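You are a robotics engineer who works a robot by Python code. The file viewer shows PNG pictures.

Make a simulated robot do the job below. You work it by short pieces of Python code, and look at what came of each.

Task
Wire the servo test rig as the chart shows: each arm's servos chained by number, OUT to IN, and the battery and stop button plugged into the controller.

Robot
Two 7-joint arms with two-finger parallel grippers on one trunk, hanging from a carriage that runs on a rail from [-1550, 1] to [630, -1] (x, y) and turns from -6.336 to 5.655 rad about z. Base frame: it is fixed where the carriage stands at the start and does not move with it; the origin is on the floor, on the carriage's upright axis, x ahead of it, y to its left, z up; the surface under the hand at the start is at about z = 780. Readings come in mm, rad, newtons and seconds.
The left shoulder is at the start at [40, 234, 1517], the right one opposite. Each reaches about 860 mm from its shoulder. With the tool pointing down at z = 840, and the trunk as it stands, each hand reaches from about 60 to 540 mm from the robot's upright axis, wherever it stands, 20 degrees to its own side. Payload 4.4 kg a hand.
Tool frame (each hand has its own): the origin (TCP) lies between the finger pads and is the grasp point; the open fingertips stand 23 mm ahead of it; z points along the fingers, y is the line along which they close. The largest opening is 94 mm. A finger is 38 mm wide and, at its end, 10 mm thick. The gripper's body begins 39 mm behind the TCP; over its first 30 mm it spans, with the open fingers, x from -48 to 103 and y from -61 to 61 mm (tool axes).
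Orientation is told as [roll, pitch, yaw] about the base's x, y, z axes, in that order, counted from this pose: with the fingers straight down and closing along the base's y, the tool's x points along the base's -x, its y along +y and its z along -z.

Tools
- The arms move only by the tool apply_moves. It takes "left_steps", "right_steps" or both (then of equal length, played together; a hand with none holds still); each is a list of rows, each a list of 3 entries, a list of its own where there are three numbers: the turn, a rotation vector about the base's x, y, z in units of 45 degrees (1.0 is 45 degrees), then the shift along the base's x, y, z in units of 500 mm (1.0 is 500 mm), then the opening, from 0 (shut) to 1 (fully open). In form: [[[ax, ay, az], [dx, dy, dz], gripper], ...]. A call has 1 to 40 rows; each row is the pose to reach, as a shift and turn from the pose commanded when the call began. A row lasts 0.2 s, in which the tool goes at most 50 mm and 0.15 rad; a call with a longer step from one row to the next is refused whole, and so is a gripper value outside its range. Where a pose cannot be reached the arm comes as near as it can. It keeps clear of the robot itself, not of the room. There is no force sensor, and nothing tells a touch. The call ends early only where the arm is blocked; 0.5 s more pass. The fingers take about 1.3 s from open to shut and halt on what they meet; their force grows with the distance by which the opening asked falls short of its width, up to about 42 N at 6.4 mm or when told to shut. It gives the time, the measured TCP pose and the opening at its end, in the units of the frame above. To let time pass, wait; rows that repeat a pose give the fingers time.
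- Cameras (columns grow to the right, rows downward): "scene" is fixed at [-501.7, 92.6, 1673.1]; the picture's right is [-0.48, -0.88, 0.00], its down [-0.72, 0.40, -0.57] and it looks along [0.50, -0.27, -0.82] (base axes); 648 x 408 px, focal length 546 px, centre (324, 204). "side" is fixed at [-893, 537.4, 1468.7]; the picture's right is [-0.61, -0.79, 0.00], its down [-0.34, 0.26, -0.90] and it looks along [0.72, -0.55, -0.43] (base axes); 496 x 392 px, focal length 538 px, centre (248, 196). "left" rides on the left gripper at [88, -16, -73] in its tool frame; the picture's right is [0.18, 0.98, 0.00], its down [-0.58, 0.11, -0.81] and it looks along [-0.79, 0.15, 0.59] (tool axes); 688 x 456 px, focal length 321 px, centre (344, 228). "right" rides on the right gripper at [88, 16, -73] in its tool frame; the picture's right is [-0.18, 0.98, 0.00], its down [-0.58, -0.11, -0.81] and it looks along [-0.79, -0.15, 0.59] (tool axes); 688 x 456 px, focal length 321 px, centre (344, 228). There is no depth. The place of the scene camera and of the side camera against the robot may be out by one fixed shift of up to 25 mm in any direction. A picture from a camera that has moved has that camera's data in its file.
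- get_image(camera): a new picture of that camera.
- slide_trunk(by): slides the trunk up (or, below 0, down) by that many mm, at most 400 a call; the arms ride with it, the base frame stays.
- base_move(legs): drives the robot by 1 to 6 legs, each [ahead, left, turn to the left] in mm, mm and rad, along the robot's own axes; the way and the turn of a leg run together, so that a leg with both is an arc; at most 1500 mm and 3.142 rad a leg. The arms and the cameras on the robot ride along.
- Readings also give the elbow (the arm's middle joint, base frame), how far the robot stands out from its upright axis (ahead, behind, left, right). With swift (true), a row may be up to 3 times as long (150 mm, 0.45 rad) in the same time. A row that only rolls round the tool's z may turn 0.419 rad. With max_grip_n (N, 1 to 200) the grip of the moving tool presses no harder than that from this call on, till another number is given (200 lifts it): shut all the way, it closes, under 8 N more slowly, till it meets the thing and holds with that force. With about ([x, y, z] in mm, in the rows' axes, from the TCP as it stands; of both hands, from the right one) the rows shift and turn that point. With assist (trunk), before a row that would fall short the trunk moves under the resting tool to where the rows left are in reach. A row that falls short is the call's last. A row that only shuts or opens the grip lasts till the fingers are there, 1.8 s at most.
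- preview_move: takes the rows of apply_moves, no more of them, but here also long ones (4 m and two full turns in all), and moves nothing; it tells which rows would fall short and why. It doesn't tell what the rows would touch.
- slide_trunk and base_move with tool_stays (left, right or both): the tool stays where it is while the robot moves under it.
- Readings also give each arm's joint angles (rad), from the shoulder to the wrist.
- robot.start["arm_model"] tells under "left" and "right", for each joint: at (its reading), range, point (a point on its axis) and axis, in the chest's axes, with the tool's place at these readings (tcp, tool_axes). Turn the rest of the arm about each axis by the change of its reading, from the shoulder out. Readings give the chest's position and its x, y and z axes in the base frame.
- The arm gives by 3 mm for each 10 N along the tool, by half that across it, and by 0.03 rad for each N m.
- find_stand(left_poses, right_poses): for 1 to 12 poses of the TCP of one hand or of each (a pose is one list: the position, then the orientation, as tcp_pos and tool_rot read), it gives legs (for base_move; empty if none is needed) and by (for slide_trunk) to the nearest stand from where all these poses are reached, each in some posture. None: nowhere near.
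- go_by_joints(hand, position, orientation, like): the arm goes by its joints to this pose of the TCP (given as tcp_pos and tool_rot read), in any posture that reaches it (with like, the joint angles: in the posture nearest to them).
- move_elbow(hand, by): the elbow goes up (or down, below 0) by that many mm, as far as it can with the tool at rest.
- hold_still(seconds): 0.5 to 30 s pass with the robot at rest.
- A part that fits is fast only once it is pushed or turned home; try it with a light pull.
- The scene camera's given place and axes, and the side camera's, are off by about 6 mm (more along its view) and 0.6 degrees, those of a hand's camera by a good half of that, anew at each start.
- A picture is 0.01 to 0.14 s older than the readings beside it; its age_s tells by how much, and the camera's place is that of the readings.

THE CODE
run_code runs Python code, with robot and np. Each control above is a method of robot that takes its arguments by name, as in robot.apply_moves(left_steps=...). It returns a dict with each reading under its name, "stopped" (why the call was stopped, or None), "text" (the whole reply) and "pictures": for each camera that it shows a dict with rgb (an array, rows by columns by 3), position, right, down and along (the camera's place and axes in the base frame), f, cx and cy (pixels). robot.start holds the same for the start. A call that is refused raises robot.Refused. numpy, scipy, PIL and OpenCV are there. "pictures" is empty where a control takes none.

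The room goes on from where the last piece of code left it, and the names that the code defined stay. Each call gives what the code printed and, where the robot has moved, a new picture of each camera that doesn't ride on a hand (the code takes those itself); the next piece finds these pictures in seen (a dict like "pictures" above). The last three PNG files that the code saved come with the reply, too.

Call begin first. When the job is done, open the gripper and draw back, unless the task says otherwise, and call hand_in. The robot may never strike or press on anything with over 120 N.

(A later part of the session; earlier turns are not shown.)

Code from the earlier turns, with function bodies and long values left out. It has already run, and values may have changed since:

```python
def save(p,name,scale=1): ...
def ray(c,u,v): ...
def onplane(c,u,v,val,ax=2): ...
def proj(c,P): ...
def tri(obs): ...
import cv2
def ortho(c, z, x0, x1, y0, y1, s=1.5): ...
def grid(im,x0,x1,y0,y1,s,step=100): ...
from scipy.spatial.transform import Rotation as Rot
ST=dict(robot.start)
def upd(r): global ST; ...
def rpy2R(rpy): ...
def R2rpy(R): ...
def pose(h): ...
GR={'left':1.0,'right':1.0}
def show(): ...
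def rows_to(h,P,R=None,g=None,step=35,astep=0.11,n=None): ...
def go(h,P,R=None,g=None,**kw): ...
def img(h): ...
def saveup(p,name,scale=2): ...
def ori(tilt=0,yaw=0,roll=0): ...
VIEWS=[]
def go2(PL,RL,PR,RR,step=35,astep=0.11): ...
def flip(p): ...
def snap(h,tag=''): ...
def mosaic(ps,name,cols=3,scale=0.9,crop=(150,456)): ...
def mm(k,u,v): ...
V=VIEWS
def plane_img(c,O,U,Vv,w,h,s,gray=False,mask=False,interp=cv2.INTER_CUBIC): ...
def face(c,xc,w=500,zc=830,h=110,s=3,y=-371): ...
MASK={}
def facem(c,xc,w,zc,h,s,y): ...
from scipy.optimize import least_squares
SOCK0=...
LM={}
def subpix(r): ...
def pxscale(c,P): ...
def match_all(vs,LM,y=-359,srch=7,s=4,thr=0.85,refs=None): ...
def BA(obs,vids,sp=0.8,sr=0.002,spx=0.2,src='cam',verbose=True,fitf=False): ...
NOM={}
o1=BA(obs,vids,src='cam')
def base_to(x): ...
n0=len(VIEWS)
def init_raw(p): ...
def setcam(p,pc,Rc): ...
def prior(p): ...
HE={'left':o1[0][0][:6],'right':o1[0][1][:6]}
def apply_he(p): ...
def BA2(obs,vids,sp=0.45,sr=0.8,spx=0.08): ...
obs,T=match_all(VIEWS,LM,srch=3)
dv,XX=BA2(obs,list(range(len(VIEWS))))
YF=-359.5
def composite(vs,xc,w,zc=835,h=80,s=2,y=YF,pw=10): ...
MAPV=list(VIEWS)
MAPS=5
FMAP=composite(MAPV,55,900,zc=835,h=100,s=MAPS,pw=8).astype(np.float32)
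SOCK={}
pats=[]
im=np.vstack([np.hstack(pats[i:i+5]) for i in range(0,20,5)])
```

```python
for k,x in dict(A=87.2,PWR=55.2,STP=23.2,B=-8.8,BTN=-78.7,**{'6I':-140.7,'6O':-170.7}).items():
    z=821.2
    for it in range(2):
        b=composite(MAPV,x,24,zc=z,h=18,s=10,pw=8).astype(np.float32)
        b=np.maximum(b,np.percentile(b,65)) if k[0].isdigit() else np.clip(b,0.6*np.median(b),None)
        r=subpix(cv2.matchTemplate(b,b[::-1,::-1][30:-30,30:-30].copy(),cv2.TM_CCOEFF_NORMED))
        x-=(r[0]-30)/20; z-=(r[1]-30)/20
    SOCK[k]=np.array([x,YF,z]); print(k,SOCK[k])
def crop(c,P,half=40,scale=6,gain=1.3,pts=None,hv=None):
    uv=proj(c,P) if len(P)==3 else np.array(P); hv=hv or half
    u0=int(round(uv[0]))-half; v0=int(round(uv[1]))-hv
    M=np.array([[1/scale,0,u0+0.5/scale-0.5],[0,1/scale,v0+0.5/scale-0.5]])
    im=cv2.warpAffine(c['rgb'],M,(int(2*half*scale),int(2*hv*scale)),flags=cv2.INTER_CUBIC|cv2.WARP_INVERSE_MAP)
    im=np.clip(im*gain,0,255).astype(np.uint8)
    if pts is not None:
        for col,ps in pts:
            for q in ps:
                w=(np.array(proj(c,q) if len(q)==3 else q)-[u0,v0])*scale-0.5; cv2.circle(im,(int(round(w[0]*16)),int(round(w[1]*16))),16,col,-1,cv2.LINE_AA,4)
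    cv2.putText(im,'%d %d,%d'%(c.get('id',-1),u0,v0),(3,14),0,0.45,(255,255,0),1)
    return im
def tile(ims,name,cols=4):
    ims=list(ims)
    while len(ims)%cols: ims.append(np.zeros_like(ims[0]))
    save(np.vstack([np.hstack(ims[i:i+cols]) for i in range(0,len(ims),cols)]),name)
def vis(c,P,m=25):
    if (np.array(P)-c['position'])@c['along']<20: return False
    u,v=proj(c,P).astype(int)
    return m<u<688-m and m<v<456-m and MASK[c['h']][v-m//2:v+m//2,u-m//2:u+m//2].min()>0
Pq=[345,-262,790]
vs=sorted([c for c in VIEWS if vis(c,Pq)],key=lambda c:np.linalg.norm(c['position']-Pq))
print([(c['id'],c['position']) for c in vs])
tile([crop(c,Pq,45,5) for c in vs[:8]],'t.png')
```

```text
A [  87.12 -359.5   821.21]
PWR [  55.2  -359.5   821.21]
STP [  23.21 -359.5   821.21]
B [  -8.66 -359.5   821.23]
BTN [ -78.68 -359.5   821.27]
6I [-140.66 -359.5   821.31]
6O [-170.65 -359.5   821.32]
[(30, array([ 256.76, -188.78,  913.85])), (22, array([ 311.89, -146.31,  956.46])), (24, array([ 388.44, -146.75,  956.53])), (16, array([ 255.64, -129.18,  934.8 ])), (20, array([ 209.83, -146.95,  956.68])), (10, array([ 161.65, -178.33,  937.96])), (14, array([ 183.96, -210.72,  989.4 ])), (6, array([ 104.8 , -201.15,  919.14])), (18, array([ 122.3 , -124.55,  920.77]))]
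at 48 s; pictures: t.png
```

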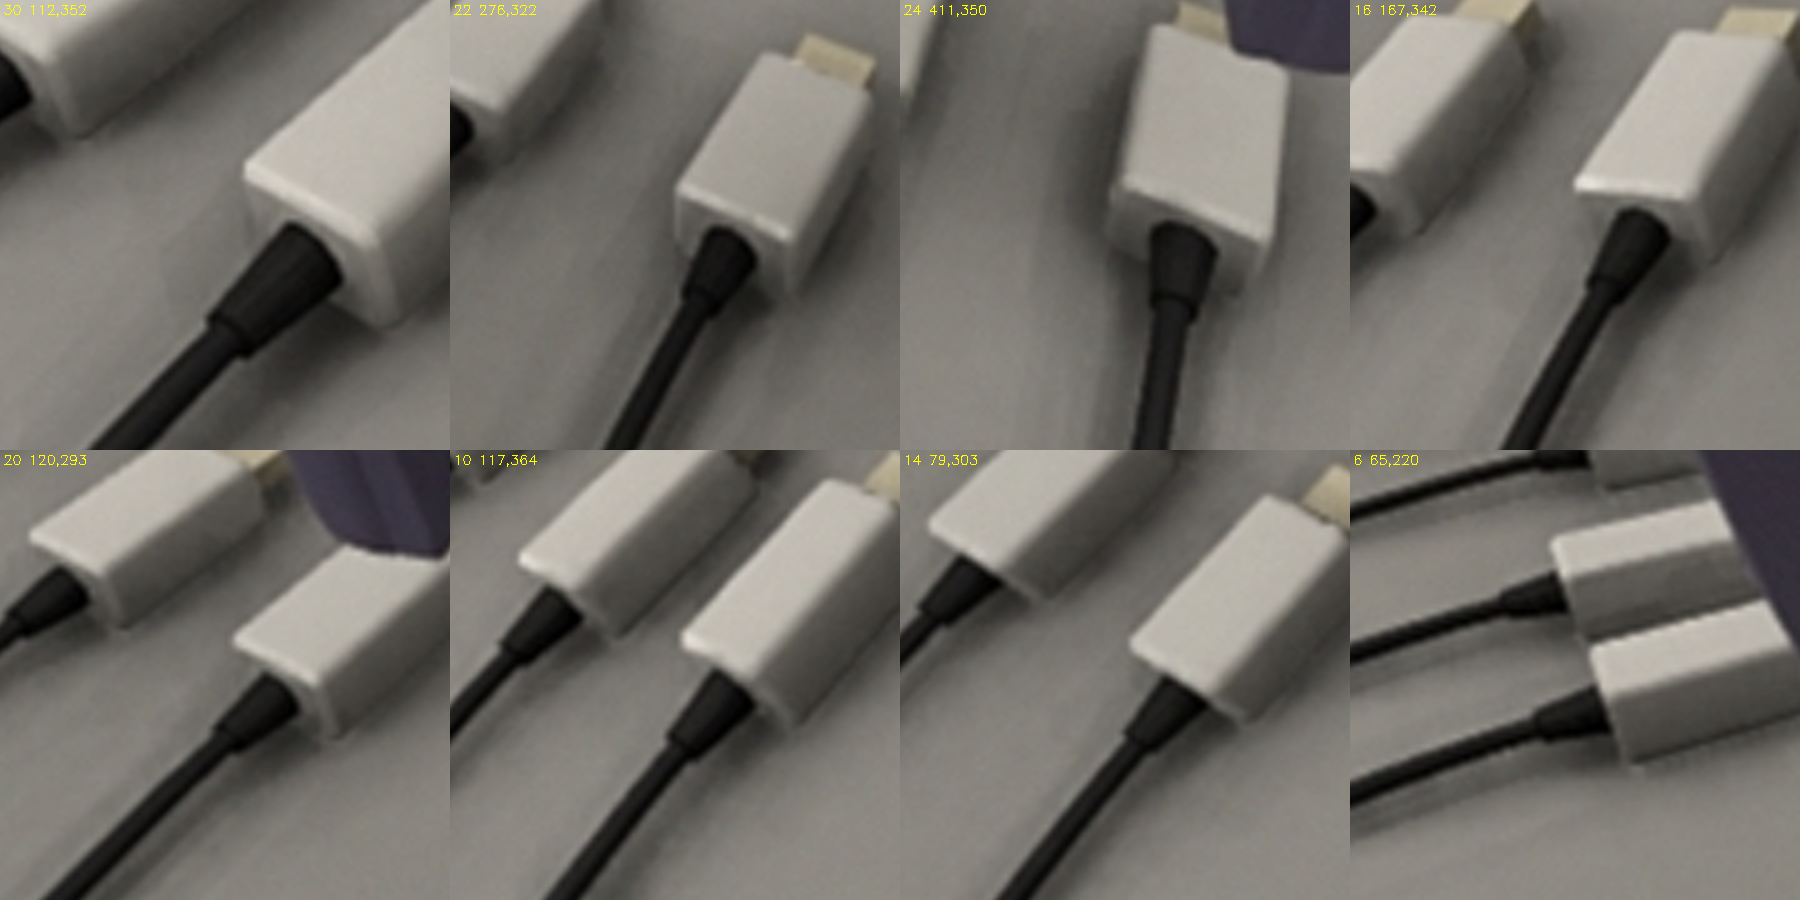

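```python
import os,shutil
print(os.cpu_count(),shutil.which('gcc'))
a=tri([(V[22],322,359.4),(V[14],125.4,342.6),(V[30],161,386),(V[24],455,386.4)]);print(a)
b=tri([(V[22],344,369.6),(V[14],144,350),(V[30],187,400),(V[24],486,397.6)]);print(b)
c=tri([(V[22],339,332.6),(V[14],152,312.4),(V[24],462,355)]);print(c)
d=tri([(V[22],360,341),(V[14],169,319.6),(V[24],488.6,363.6)]);print(d)
e=tri([(V[22],343.6,381),(V[14],147.6,358.6),(V[30],189.6,417.6)]);print(e)
print(np.linalg.norm(a[0]-b[0]),np.linalg.norm(a[0]-c[0]),np.linalg.norm(b[0]-d[0]))
print('easel1 corner',tri([(V[22],22/1.2,(602-367)/1.2+150),(V[24],155/1.2,(1000-734)/1.2+150)]))
def table(c,x0,x1,y0,y1,z=792,s=2,gain=1.3):
    im,u,v=plane_img(c,[(x0+x1)/2,(y0+y1)/2,z],[-1,0,0],[0,1,0],x1-x0,y1-y0,s,mask=True)
    return np.clip(im*gain,0,255).astype(np.uint8)
tile([V[i]['rgb'] for i in (1,13,17,40,41,24)],'t.png',3)
```

```text
2 None
(array([ 345.36, -265.31,  792.12]), [array([-0.3,  0.7]), array([ 0.1, -0.9]), array([-0.1,  0.1]), array([0.5, 0.2])])
(array([ 330.52, -262.12,  792.24]), [array([ 1.2, -0.1]), array([-1.2,  0.5]), array([ 1.2, -0.3]), array([-1.3, -0.1])])
(array([ 339.65, -286.81,  793.02]), [array([-0.2,  0.1]), array([ 0. , -0.2]), array([0.2, 0.1])])
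(array([ 325.11, -283.84,  792.89]), [array([ 0.4, -0.5]), array([-0.2,  0.1]), array([-0.3,  0.4])])
(array([ 330.75, -260.46,  783.4 ]), [array([0.3, 0.5]), array([ 0.2, -0.4]), array([-0.6, -0.1])])
15.181494317332968 22.26878666491677 22.398903984386305
easel1 corner (array([ 524.83, -234.85,  792.85]), [array([-0.1,  0.1]), array([ 0.1, -0.1])])
at 48 s; pictures: none, as the robot has not moved
```

```python
from scipy.spatial import ConvexHull
from scipy.ndimage import map_coordinates, gaussian_filter
_k=np.arange(400)+0.5; _ph=np.arccos(1-2*_k/400); _th=np.pi*(1+5**.5)*_k
_DIR=np.c_[np.cos(_th)*np.sin(_ph),np.sin(_th)*np.sin(_ph),np.cos(_ph)]
_S=np.array([[a,b,c] for a in(-1,1) for b in(-1,1) for c in(-1,1)],float)
_OCT=np.array([[np.cos(a)*np.cos(e),np.sin(a)*np.cos(e),np.sin(e)] for e in np.linspace(0,np.pi/2,6)[:-1] for a in np.linspace(0,np.pi/2,6)]+[[0,0,1]])
_CIR=np.c_[np.cos(np.linspace(0,2*np.pi,33)[:-1]),np.sin(np.linspace(0,2*np.pi,33)[:-1])]
def rbox(c,hs,r): return (np.array(c)+(_S*(np.array(hs)-r))[:,None]+_S[:,None]*_OCT[None]*r).reshape(-1,3)
def lathe(prof): return np.vstack([np.c_[np.full(32,a),_CIR*r] for a,r in prof])
# plug frame: x forward (nose), y lateral, z up; origin at the body's front face centre
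SH={'w':dict(L=24,W=16,H=11,r=1.2,Ln=7,wn=10,hn=5,Lc=8,r1=3.2,r2=2.2,tp=0.0),
    'r':dict(L=24,W=16,H=13,r=1.2,Ln=10,wn=5.5,hn=5.5,Lc=8,r1=3.2,r2=2.2,tp=0.5),
    'y':dict(L=24,W=16,H=13,r=1.2,Ln=14,wn=3.5,hn=3.5,Lc=8,r1=3.2,r2=2.2,tp=0.8)}
def parts(kind,s):
    body=rbox([-s['L']/2,0,0],[s['L']/2,s['W']/2,s['H']/2],s['r'])
    if kind=='w':
        nose=np.vstack([_S*[(s['Ln']-1)/2,s['wn']/2,s['hn']/2]+[(s['Ln']-1)/2,0,0],_S[4:]*[0,s['wn']/2-s['tp'],s['hn']/2-s['tp']]+[s['Ln'],0,0]])
    else: nose=lathe([(0,s['wn']/2),(s['Ln']-1.5,s['wn']/2),(s['Ln'],s['wn']/2-s['tp'])])
    cone=lathe([(-s['L'],s['r1']),(-s['L']-s['Lc'],s['r2'])])
    return [body,nose,cone]
def projN(c,X):
    q=X-c['position']; z=q@c['along']
    return np.c_[c['cx']+c['f']*(q@c['right'])/z,c['cy']+c['f']*(q@c['down'])/z]
def hitbox(o,X,lo,hi,eps=0.3):
    d=X-o; L=np.linalg.norm(d,axis=1); d=d/L[:,None]; d=np.where(abs(d)<1e-9,1e-9,d)
    t1=(np.array(lo)-o)/d; t2=(np.array(hi)-o)/d
    tn=np.minimum(t1,t2).max(1); tf=np.maximum(t1,t2).min(1)
    return (tn<tf)&(tn<L-eps)&(tf>0)
def smooth(c):
    if 'sm' not in c: c['sm']=np.dstack([gaussian_filter(c['rgb'][...,i].astype(np.float32),0.5) for i in range(3)])
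    return c['sm']
def samples(c,kind,s,p,R,occ=None,use=(0,1,2)):
    ps=parts(kind,s); out=[]; o=R.T@(c['position']-p); off=0
    allp=np.vstack(ps)
    for pi,pp in enumerate(ps):
        if pi in use:
            uv=projN(c,p+pp@R.T); hv=ConvexHull(uv).vertices; hn=np.roll(hv,-1)
            seg=uv[hn]-uv[hv]; ln=np.linalg.norm(seg,axis=1); cum=np.r_[0,np.cumsum(ln)]
            t=np.arange(0.3,cum[-1],1.0); i=np.searchsorted(cum,t)-1; w=(t-cum[i])/ln[i]
            n=np.c_[seg[i,1],-seg[i,0]]/ln[i,None]
            X=pp[hv[i]]*(1-w[:,None])+pp[hn[i]]*w[:,None]
            ok=np.ones(len(X),bool)
            if pi!=0: ok&=~hitbox(o,X,[-s['L']+0.05,-s['W']/2-0.3,-s['H']/2-0.3],[-0.05,s['W']/2+0.3,s['H']/2+0.3])
            if pi==1: ok&=X[:,0]>0.8
            if pi!=2: ok&=~hitbox(o,X,[-s['L']-s['Lc'],-s['r1']-.5,-s['r1']-.5],[-s['L'],s['r1']+.5,s['r1']+.5])
            if pi==0: ok&=~hitbox(o,X,[0,-s['wn']/2-.3,-s['hn']/2-.3],[s['Ln'],s['wn']/2+.3,s['hn']/2+.3])
            ok&=~hitbox(o,X,[-s['L']-s['Lc']-25,-2.3,-3.5],[-s['L']-s['Lc']+0.01,2.3,2.3],eps=-1.5)
            if pi==2: ok&=X[:,0]>-s['L']-s['Lc']+0.7
            Xw=p+X@R.T; q=projN(c,Xw)
            ok&=(q[:,0]>6)&(q[:,0]<682)&(q[:,1]>6)&(q[:,1]<450)
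            if occ is not None: ok&=~occ(c,Xw,q)
            out.append((hv[i][ok]+off,hn[i][ok]+off,w[ok],n[ok],q[ok],np.full(ok.sum(),pi)))
        off+=len(pp)
    return [np.concatenate(z) for z in zip(*out)]
def occ_mask(c,Xw,q):
    qi=np.clip(q.astype(int),0,[687,455]); return MASK[c['h']][qi[:,1],qi[:,0]]==0
def edge_find(c,q,n,rng):
    sm=smooth(c); ts=np.arange(-rng-0.75,rng+0.76,0.25); tg=np.c_[-n[:,1],n[:,0]]
    pr=0
    for a in(-0.7,0,0.7):
        P=q[:,None]+ts[None,:,None]*n[:,None]+a*tg[:,None]-0.5
        pr=pr+np.stack([map_coordinates(sm[...,i],[P[...,1],P[...,0]],order=1,mode='nearest') for i in range(3)],-1)/3
    g=np.linalg.norm(pr[:,4:]-pr[:,:-4],axis=-1); tt=ts[2:-2]
    gs=g*np.exp(-0.5*(tt/(rng*1.0))**2); loc=np.zeros_like(g,bool); loc[:,1:-1]=(g[:,1:-1]>=g[:,:-2])&(g[:,1:-1]>=g[:,2:])
    j=np.argmax(gs*loc,1); ok=loc.any(1); j=np.clip(j,1,len(tt)-2); r=np.arange(len(j))
    den=g[r,j-1]-2*g[r,j]+g[r,j+1]; d=tt[j]+0.25*np.clip(0.5*(g[r,j-1]-g[r,j+1])/np.where(abs(den)<1e-6,-1e-6,den),-1,1)
    return d,g[r,j]*ok
def fit(cams,kind,getstate,x0,sig,rngs=(5,4,3,2,1.5,1.2,1.2),occ=occ_mask,use=(0,1,2),full=False):
    x=np.array(x0,float); x0=x.copy(); sig=np.array(sig,float)
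    for rng in rngs:
        s,p,R=getstate(x); D=[]
        for c in cams:
            i0,i1,w,n,q,pi=samples(c,kind,s,p,R,occ,use)
            if len(q)==0: continue
            d,g=edge_find(c,q,n,rng); wt=np.clip((g-4)/25,0,1)
            D.append((c,i0,i1,w,n,q+d[:,None]*n,wt))
        def res(x):
            s,p,R=getstate(x); A=p+np.vstack(parts(kind,s))@R.T; e=[]
            for c,i0,i1,w,n,tq,wt in D:
                e.append(((projN(c,A[i0]*(1-w[:,None])+A[i1]*w[:,None])-tq)*n).sum(1))
            return np.concatenate(e)
        wt=np.concatenate([d[-1] for d in D])
        for it in range(3):
            e=res(x); J=np.array([(res(x+np.eye(len(x))[k]*1e-3)-e)/1e-3 for k in range(len(x))]).T
            sc=max(0.25,rng/4); W=wt/(1+(e/sc)**2)/0.8**2
            H=J.T@(J*W[:,None])+np.diag(1/sig**2); x=x-np.linalg.solve(H,J.T@(W*e)+(x-x0)/sig**2)
    e=res(x); q=dict(rms=float(np.sqrt((wt*e**2).sum()/wt.sum())),n=float(wt.sum()),good=float((wt*(abs(e)<0.6)).sum()/len(wt)),sd=np.sqrt(np.diag(np.linalg.inv(H))))
    return x,q
def Rplug(yaw,pitch=0,roll=0):
    # yaw 0 = nose toward the wall (-y); yaw>0 turns counter-clockwise from above; pitch>0 = nose up
    return Rot.from_euler('xyz',[roll,-pitch,yaw-90],degrees=True).as_matrix()
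def overlay(c,kind,p,R,half=45,scale=5,s=None,occ=occ_mask,gain=1.3,extra=[]):
    s=s or SH[kind]; q=samples(c,kind,s,p,R,occ)[4]
    return crop(c,p+R@[-11,0,0],half,scale,gain,pts=[((255,0,0),q[::2])]+extra)
keys=['L','W','H','r','Ln','wn','hn','Lc','r1','r2','tp']
def shapefit(kind,cams,p0,yaw0,keys=keys):
    def gs(x):
        s=dict(SH[kind]); s.update(zip(keys,x[6:])); return s,x[:3],Rplug(*x[3:6])
    x,q=fit(cams,kind,lambda x:(SH[kind],x[:3],Rplug(x[3])),list(p0)+[yaw0],[10,10,2,10],rngs=(8,6,4,3,2))
    x,q=fit(cams,kind,gs,list(x)+[0,0]+[SH[kind][k] for k in keys],[3,3,3,5,3,3]+[1.5]*len(keys),rngs=(4,3,2,2,1.5,1.2,1.2))
    print(x[:6],{k:round(v,2) for k,v in zip(keys,x[6:])},q)
    return gs(x)
Pq=[335,-274,787]; vs=sorted([c for c in VIEWS if vis(c,Pq)],key=lambda c:np.linalg.norm(c['position']-Pq))
s,p,R=shapefit('w',vs,[332.3,-286,787.3],-13)
tile([overlay(c,'w',p,R,s=s) for c in vs[:8]],'t.png')
```

```text
[ 332.27 -285.85  787.26  -14.51    0.24    0.67] {'L': np.float64(23.91), 'W': np.float64(15.91), 'H': np.float64(12.71), 'r': np.float64(1.57), 'Ln': np.float64(7.62), 'wn': np.float64(10.11), 'hn': np.float64(4.75), 'Lc': np.float64(8.03), 'r1': np.float64(3.59), 'r2': np.float64(2.39), 'tp': np.float64(0.19)} {'rms': 0.2899875728364631, 'n': 2089.2099609375, 'good': 0.6849409341812134, 'sd': array([0.04, 0.07, 0.06, 0.15, 0.17, 0.45, 0.08, 0.09, 0.15, 0.14, 0.11, 0.15, 0.18, 1.48, 0.04, 0.23, 0.13])}
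at 48 s; pictures: t.png
```

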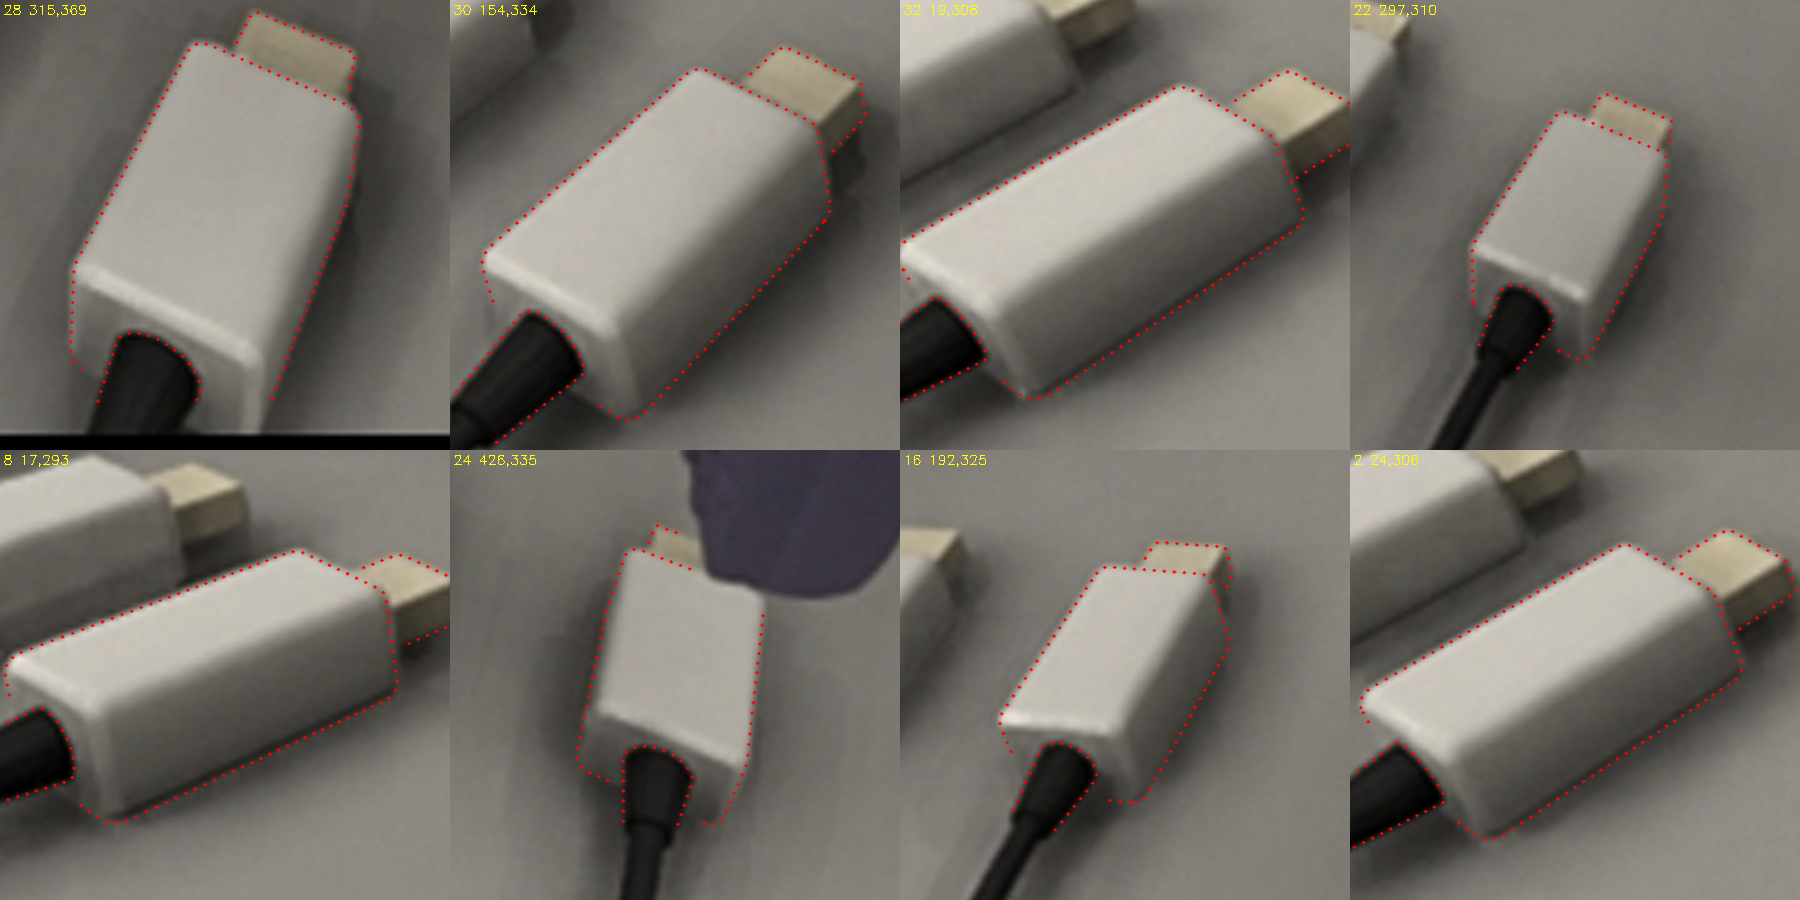

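```python
SH['w'].update(L=24,W=16,H=12.8,r=1.55,Ln=7.7,wn=10.1,hn=4.9,Lc=8,r1=3.6,r2=2.4,tp=0.2)
def tmap(vs,x0,x1,y0,y1,z=793,s=1.9,gain=1.3,usemask=True):
    best=None
    xs=x1-(np.arange(int(round((x1-x0)*s)))+0.5)/s; ys=y0+(np.arange(int(round((y1-y0)*s)))+0.5)/s; X,Y=np.meshgrid(xs,ys)
    for c in vs:
        im,u,v=plane_img(c,[(x0+x1)/2,(y0+y1)/2,z],[-1,0,0],[0,1,0],x1-x0,y1-y0,s,mask=True)
        m=cv2.remap(c.get('mask',MASK[c['h']]),u,v,cv2.INTER_NEAREST)
        d=np.sqrt((X-c['position'][0])**2+(Y-c['position'][1])**2+(z-c['position'][2])**2); sc=m*(c['position'][2]-z)**2/d**3
        if best is None: best=sc; out=im*m[...,None]
        else: k=sc>best; out[k]=im[k]; best=np.maximum(best,sc)
    return grid(np.clip(out*gain,0,255).astype(np.uint8),x0,x1,y0,y1,s,50)
save(tmap(VIEWS,-470,550,-400,-150),'t.png')
```

```text
at 48 s; pictures: t.png
```

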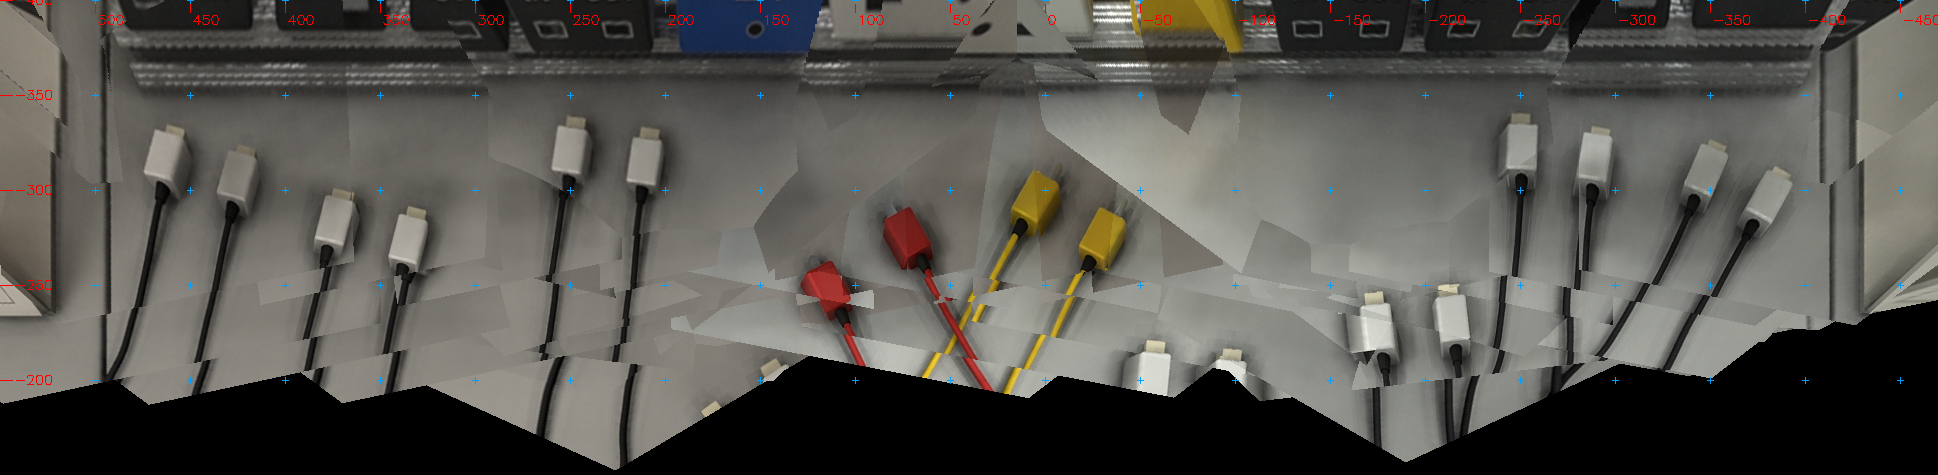

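```python
def snap(h,tag=''):
    p=flip(dict(img(h))); P,R=pose(h); p.update(h=h,P=P,R=R,tag=tag,w=ST[h+'_grip_width'],id=len(VIEWS),q=ST[h+'_joint angles'],chest=ST['chest position'])
    oh='left' if h=='right' else 'right'; p['oP'],p['oR']=pose(oh); p['ow']=ST[oh+'_grip_width']
    init_raw(p); apply_he(p); VIEWS.append(p); return p
go2([-60,-230,900],ori(5),[-320,-230,900],ori(5))
base_to(50); show()
for h,P,o in (('left',[200,-200,870],(0,0,0)),('right',[-60,-200,1000],(25,80,0))):
    print(robot.preview_move(**{h+'_steps':rows_to(h,P,ori(*o))})['text'])
```

```text
left [185.2, -231.1, 901.0] [-0.002, -0.087, -1.573] w 93.9 q [-0.319, 0.194, -0.506, 1.745, -0.035, -1.297, 0.532] el [339.7, 52.0, 1158.2]
right [-78.5, -229.3, 901.1] [-0.005, -0.089, -1.573] w 93.8 q [-0.408, 0.021, -0.314, 1.754, -0.143, -1.276, 0.344] el [-184.0, 76.2, 1160.6]
t 51.4 base [48.9, -1.2, -1.559] out [278.0, 153.0, 362.0, 296.0] chest [51.6, 0.8, 1516.4]
every row is in reach
every row is in reach
at 51 s; pictures: scene, side
```

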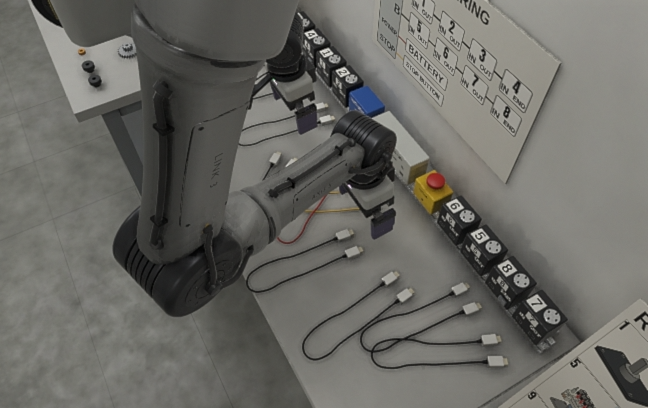

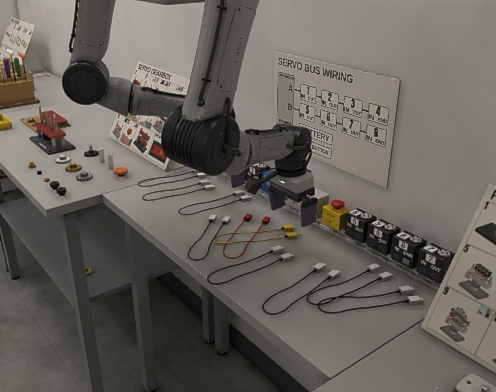

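```python
go2([210,-200,880],ori(0),[-50,-200,960],ori(20,40)); show()
go('right',[-20,-200,985],ori(45,80)); show()
def grip(h,mm_,n=1,**kw):
    GR[h]=float(np.clip(mm_/94,0,1))
    return upd(robot.apply_moves(**{h+'_steps':[[[0,0,0],[0,0,0],GR[h]]]*n},**kw))
grip('left',16); show()
g1=snap('right','grip'); gl=snap('left','closed')
go('left',[210,-200,880],ori(0,-90)); show(); g2=snap('right','grip')
def gview(c,name=None,axis='y',off=0,s=5):
    P,R=c['oP'],c['oR']
    U=R[:,0] if axis=='y' else R[:,1]; N=R[:,1] if axis=='y' else R[:,0]
    im=plane_img(c,P+N*off-R[:,2]*80+U*(20 if axis=='y' else 0),U,R[:,2],190,240,s); im=np.clip(im*1.8,0,255).astype(np.uint8)
    for a in range(-70,111,10):
        u=int((a+95-(20 if axis=='y' else 0))*s)
        for z in range(-190,31,10): cv2.circle(im,(u,int((z+80+120)*s)),1,(255,80,0) if a and z else (0,255,0),-1)
        if a%20==0: cv2.putText(im,str(a),(u-8,12),0,0.45,(255,255,0),1)
    for z in range(-180,31,20): cv2.putText(im,str(z),(0,int((z+200)*s)+4),0,0.45,(255,255,0),1)
    return im
save(np.hstack([gview(g1,axis='y',s=4.5),gview(g2,axis='x',s=4.5)]),'g.png'); save(np.hstack([g1['rgb'],g2['rgb']]),'g2.png',1.3)
```

```text
left [210.6, -199.9, 880.7] [-0.008, -0.002, -1.571] w 93.9 q [-0.356, 0.236, -0.48, 1.712, 0.038, -1.286, 0.504] el [357.3, 63.8, 1159.8]
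right [-49.2, -198.8, 959.8] [0.002, -0.352, -0.872] w 93.8 q [-0.471, 0.3, -0.565, 2.005, 0.002, -1.101, -0.058] el [-279.9, 98.9, 1185.3]
t 53.3 base [49.4, -1.1, -1.559] out [255.0, 179.0, 380.0, 404.0] chest [52.0, 0.9, 1516.4]
left [210.5, -199.8, 880.6] [-0.008, -0.002, -1.571] w 93.9 q [-0.356, 0.236, -0.48, 1.712, 0.038, -1.285, 0.504] el [357.3, 63.8, 1159.8]
right [-20.5, -201.6, 984.2] [-0.006, -0.78, -0.171] w 93.8 q [-0.169, 0.658, -0.925, 1.967, 0.684, -0.637, -0.646] el [-392.9, -13.4, 1210.8]
t 55.4 base [49.4, -1.1, -1.559] out [263.0, 139.0, 380.0, 524.0] chest [52.0, 1.0, 1516.4]
left [210.6, -199.9, 880.5] [-0.008, -0.002, -1.571] w 15.9 q [-0.356, 0.236, -0.48, 1.712, 0.038, -1.285, 0.504] el [357.3, 63.8, 1159.8]
right [-20.3, -201.9, 984.3] [-0.006, -0.78, -0.173] w 93.8 q [-0.169, 0.658, -0.925, 1.967, 0.684, -0.637, -0.646] el [-392.9, -13.4, 1210.8]
t 56.7 base [49.4, -1.2, -1.559] out [264.0, 139.0, 380.0, 523.0] chest [52.0, 0.8, 1516.4]
left [209.5, -199.4, 879.6] [0.011, 0.004, -3.142] w 15.9 q [-0.056, 0.532, -1.021, 1.71, 0.223, -1.225, -0.567] el [451.6, -31.6, 1181.4]
right [-20.2, -201.7, 984.2] [-0.006, -0.78, -0.173] w 93.8 q [-0.169, 0.656, -0.925, 1.967, 0.682, -0.637, -0.644] el [-392.9, -13.4, 1210.8]
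t 60.2 base [49.4, -1.2, -1.559] out [263.0, 94.0, 482.0, 523.0] chest [52.0, 0.9, 1516.4]
at 60 s; pictures: scene, side, g.png, g2.png
```

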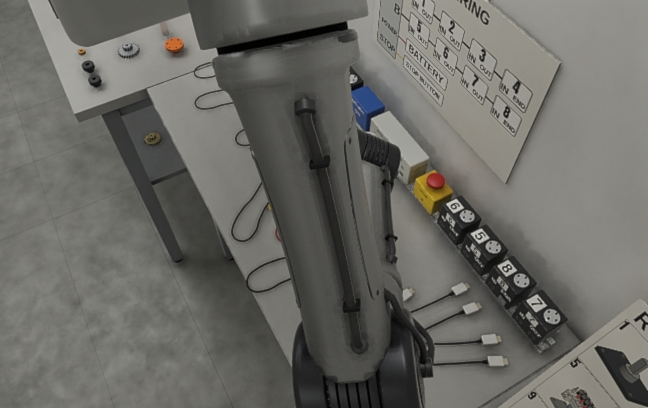

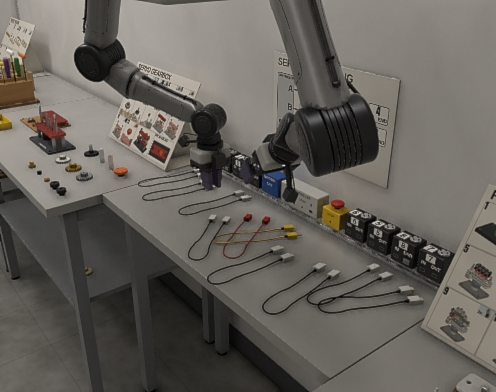

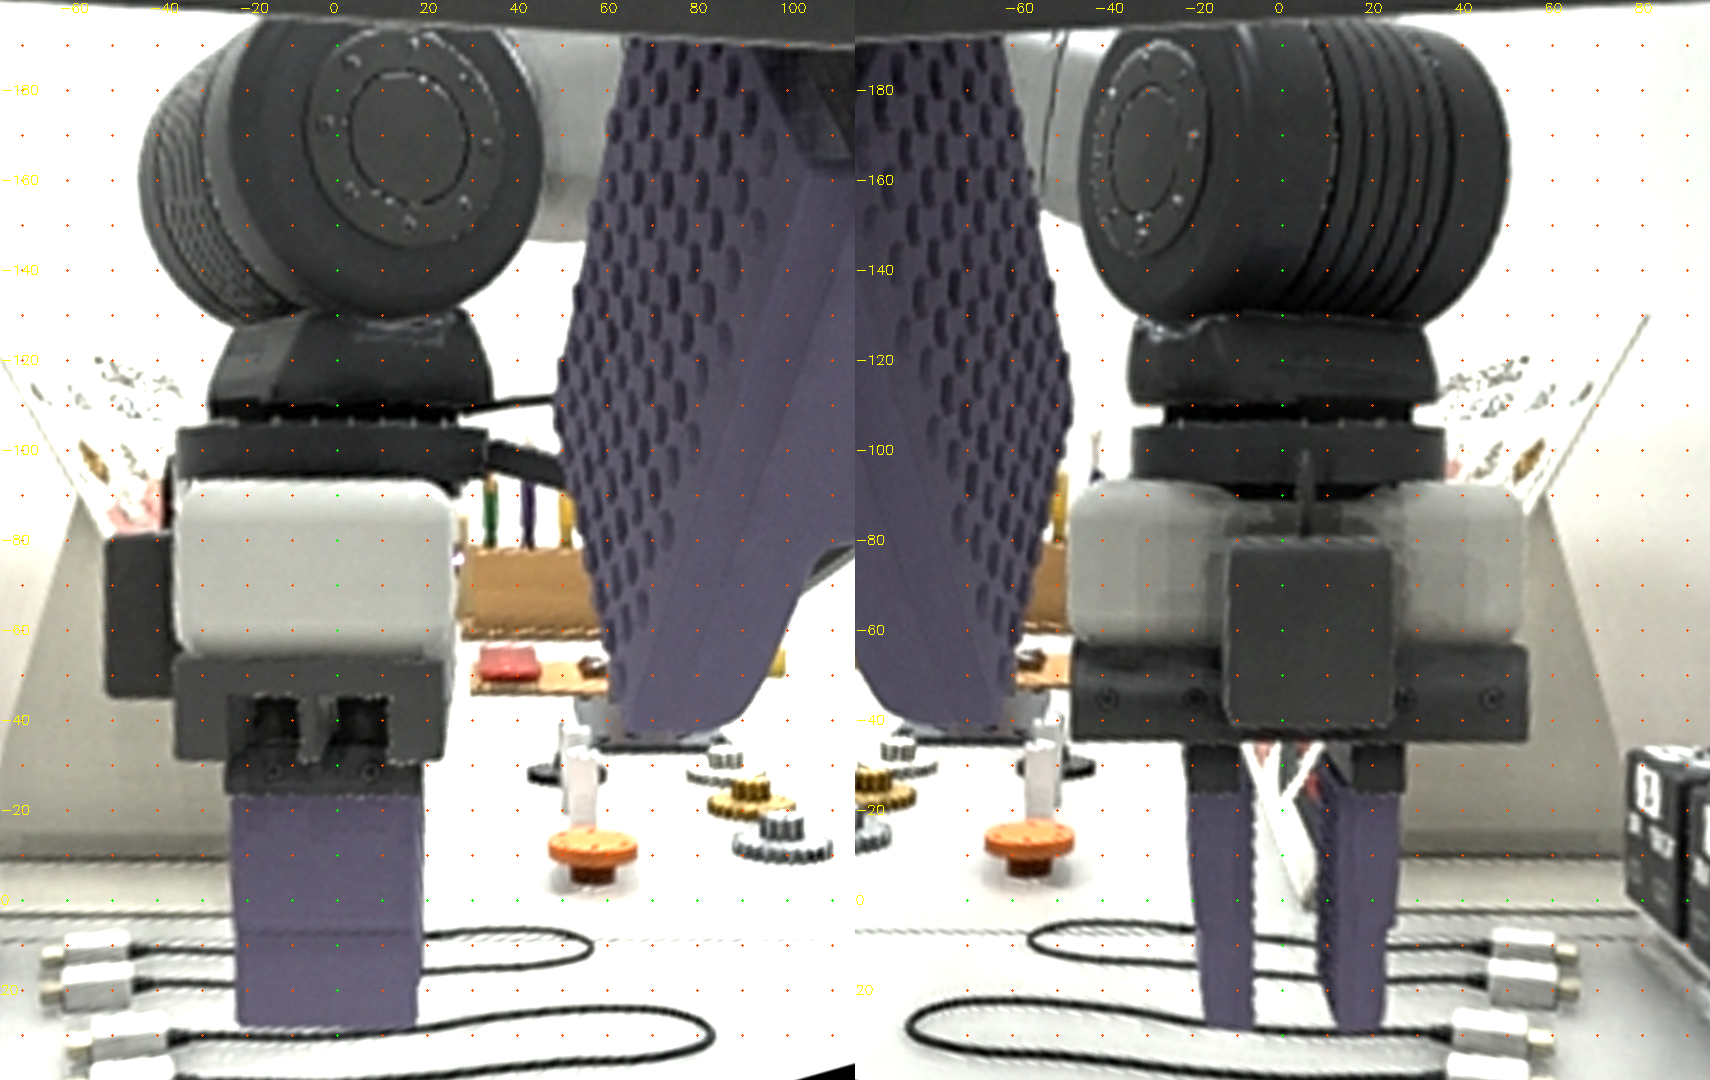

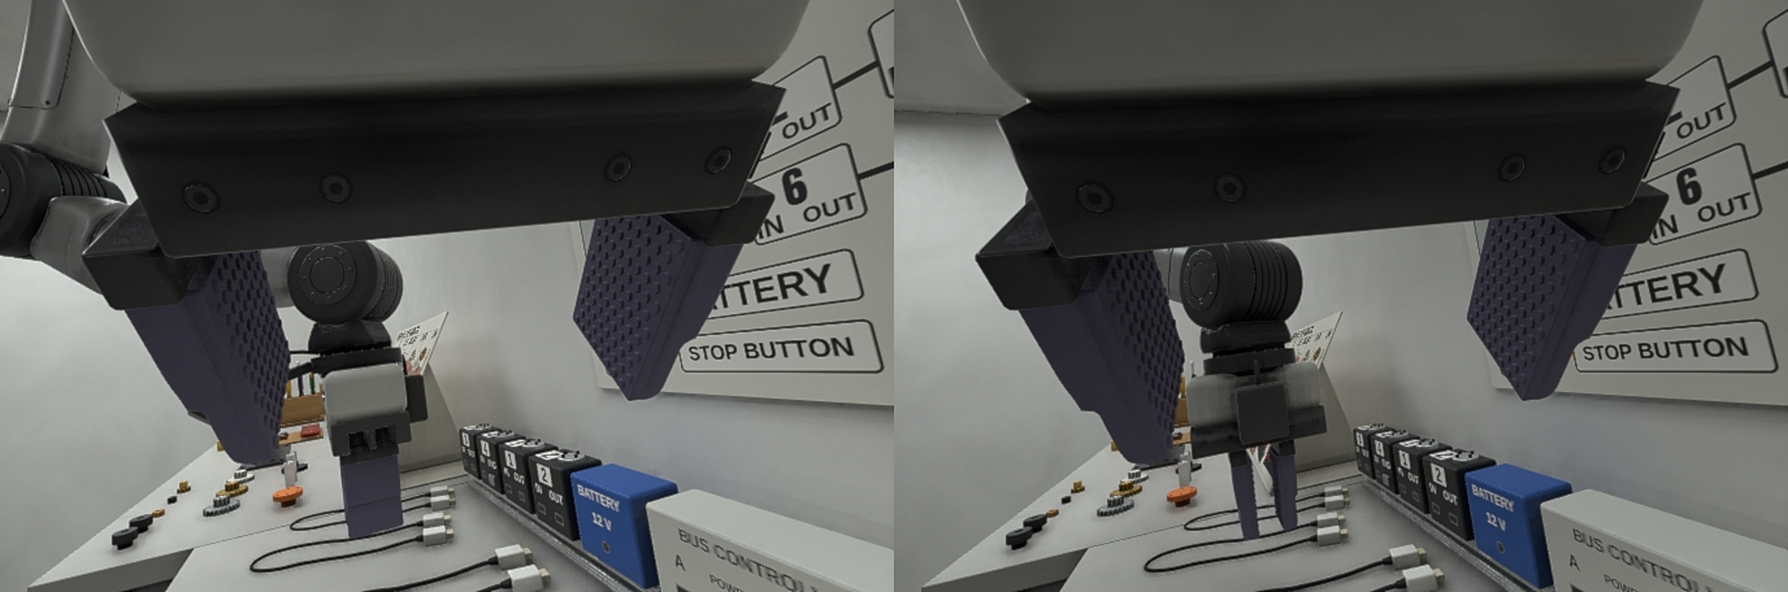

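```python
def toolcam(h):
    # camera pose in the tool frame
    he=HE[h]; return NOM[h][0]+NOM[h][1]@he[:3], NOM[h][1]@Rot.from_rotvec(he[3:6]/1000).as_matrix()
def tool_of(c):
    t,Rt=toolcam(c['h']); R=c['Rc']@Rt.T; return c['position']-R@t,R
for h in('left','right'): print(toolcam(h)[0])
def line(a,b,n=20): return np.linspace(a,b,n)
def finger_pts(c,w=None):
    P,R=tool_of(c); w=c['w'] if w is None else w; o=[]
    for s in(1,-1):
        y=s*w/2; y2=s*(w/2+10)
        o+=[line([19,y,23],[-19,y,23]),line([19,y,23],[19,y,-20]),line([-19,y,23],[-19,y,-20]),line([19,y,23],[19,y2,23],6),line([19,y2,23],[19,y2,8],8)]
    return P+np.vstack(o)@R.T
ims=[]
for c,uv in ((V[0],(205,260)),(V[0],(510,310)),(gl,(344,280)),(V[1],(190,310)),(V[1],(490,260)),(g1,(490,260))):
    ims.append(crop(c,uv,70,4.5,1.8,pts=[((255,0,0),finger_pts(c))]))
tile(ims,'t.png',3)
```

```text
[ 85.06 -17.2  -74.34]
[ 84.19  16.2  -71.88]
at 60 s; pictures: t.png
```

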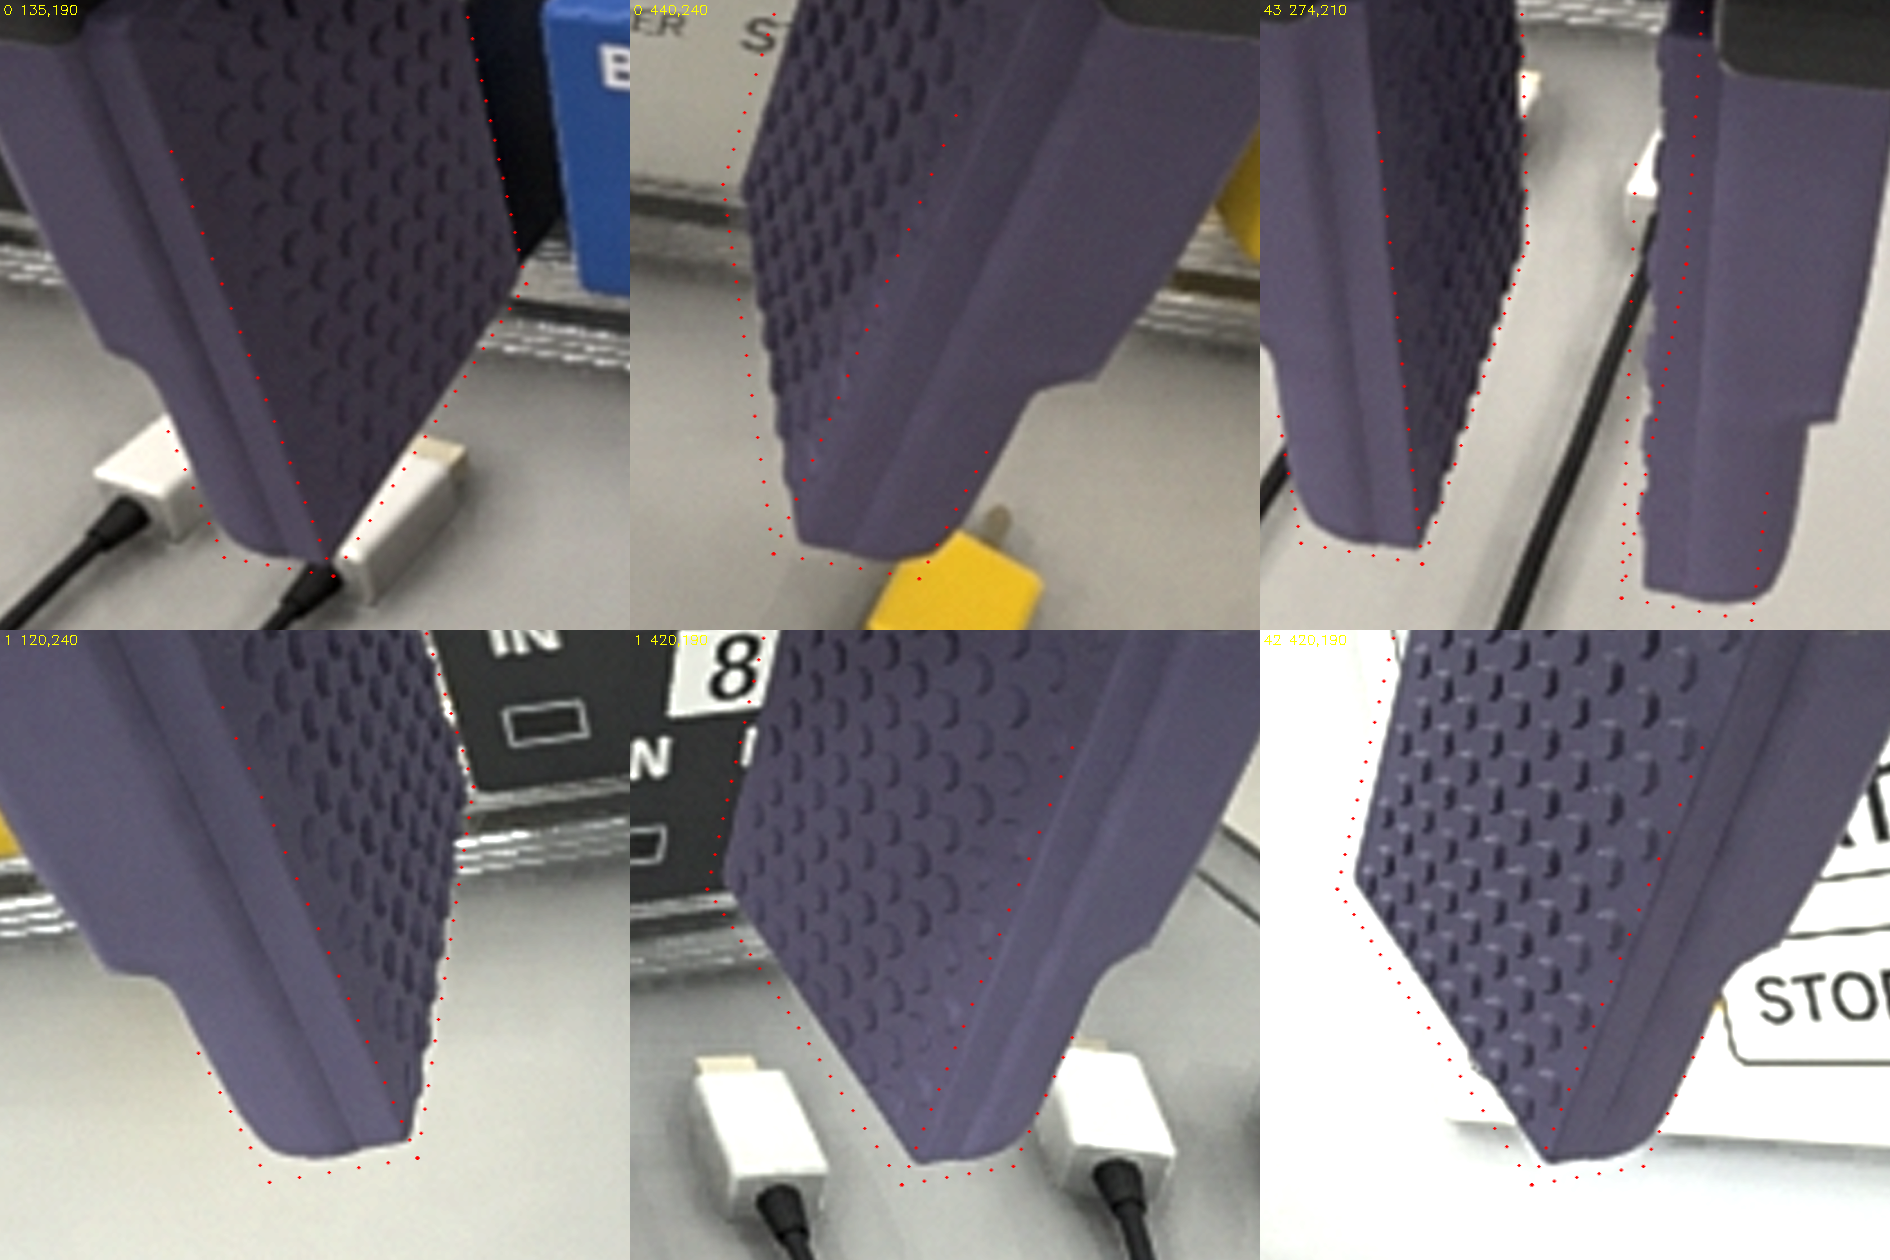

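```python
def tcam(h,shift=(0,0,0)):
    t,Rt=toolcam(h); return dict(position=t-np.array(shift),right=Rt[:,0],down=Rt[:,1],along=Rt[:,2],f=320.8,cx=344,cy=228)
print(tri([(tcam('left',(0,46.95,0)),207.2,314.4),(tcam('left',(0,7.95,0)),309.1,331.6)]))
print(tri([(tcam('left',(0,-46.95,0)),477.8,360),(tcam('left',(0,-7.95,0)),359.6,340)]))
print(tri([(tcam('left',(0,46.95,0)),250.6,246.7),(tcam('left',(0,7.95,0)),332.4,263.3)]))
def views_of(Pq,vs=None,n=10): return sorted([c for c in (vs or MAPV) if vis(c,Pq,22)],key=lambda c:np.linalg.norm(c['position']-Pq))[:n]
ims=[]
for kind,p0,yaw in(('r',[78,-288,787.5],28),('y',[0,-307,787.5],-27)):
    vs=views_of(np.array(p0)+Rplug(yaw)@[-12,0,0],n=12)
    s,p,R=shapefit(kind,vs,p0,yaw,keys=['L','W','H','r','Ln','wn','r1','r2','tp'])
    ims+=[overlay(c,kind,p,R,s=s,half=55,scale=4) for c in vs[0:12:3]]
tile(ims,'t.png')
```

```text
(array([18.99,  0.22, 20.96]), [array([ 0., -0.]), array([-0.,  0.])])
(array([18.25, -1.68, 21.92]), [array([-0.,  0.]), array([ 0., -0.])])
(array([-17.88,  -0.08,  19.89]), [array([-0.6,  2.7]), array([ 0.6, -2.9])])
[  77.89 -288.18  787.29   28.89   -1.44   -0.34] {'L': np.float64(24.04), 'W': np.float64(15.55), 'H': np.float64(12.55), 'r': np.float64(1.62), 'Ln': np.float64(9.07), 'wn': np.float64(5.17), 'r1': np.float64(3.6), 'r2': np.float64(2.45), 'tp': np.float64(1.1)} {'rms': 0.2141836524234802, 'n': 1965.8291015625, 'good': 0.7145106196403503, 'sd': array([0.03, 0.04, 0.05, 0.09, 0.15, 0.29, 0.06, 0.05, 0.12, 0.1 , 0.16, 0.15, 0.05, 0.05, 0.16])}
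[  -0.9  -307.39  787.33  -30.07   -0.13   -0.39] {'L': np.float64(24.19), 'W': np.float64(15.83), 'H': np.float64(13.05), 'r': np.float64(1.87), 'Ln': np.float64(13.49), 'wn': np.float64(3.37), 'r1': np.float64(3.58), 'r2': np.float64(2.44), 'tp': np.float64(0.77)} {'rms': 0.2318992827758843, 'n': 1744.50146484375, 'good': 0.7092088460922241, 'sd': array([0.04, 0.06, 0.05, 0.08, 0.13, 0.34, 0.08, 0.06, 0.14, 0.12, 0.24, 0.11, 0.03, 0.05, 0.22])}
at 60 s; pictures: t.png
```

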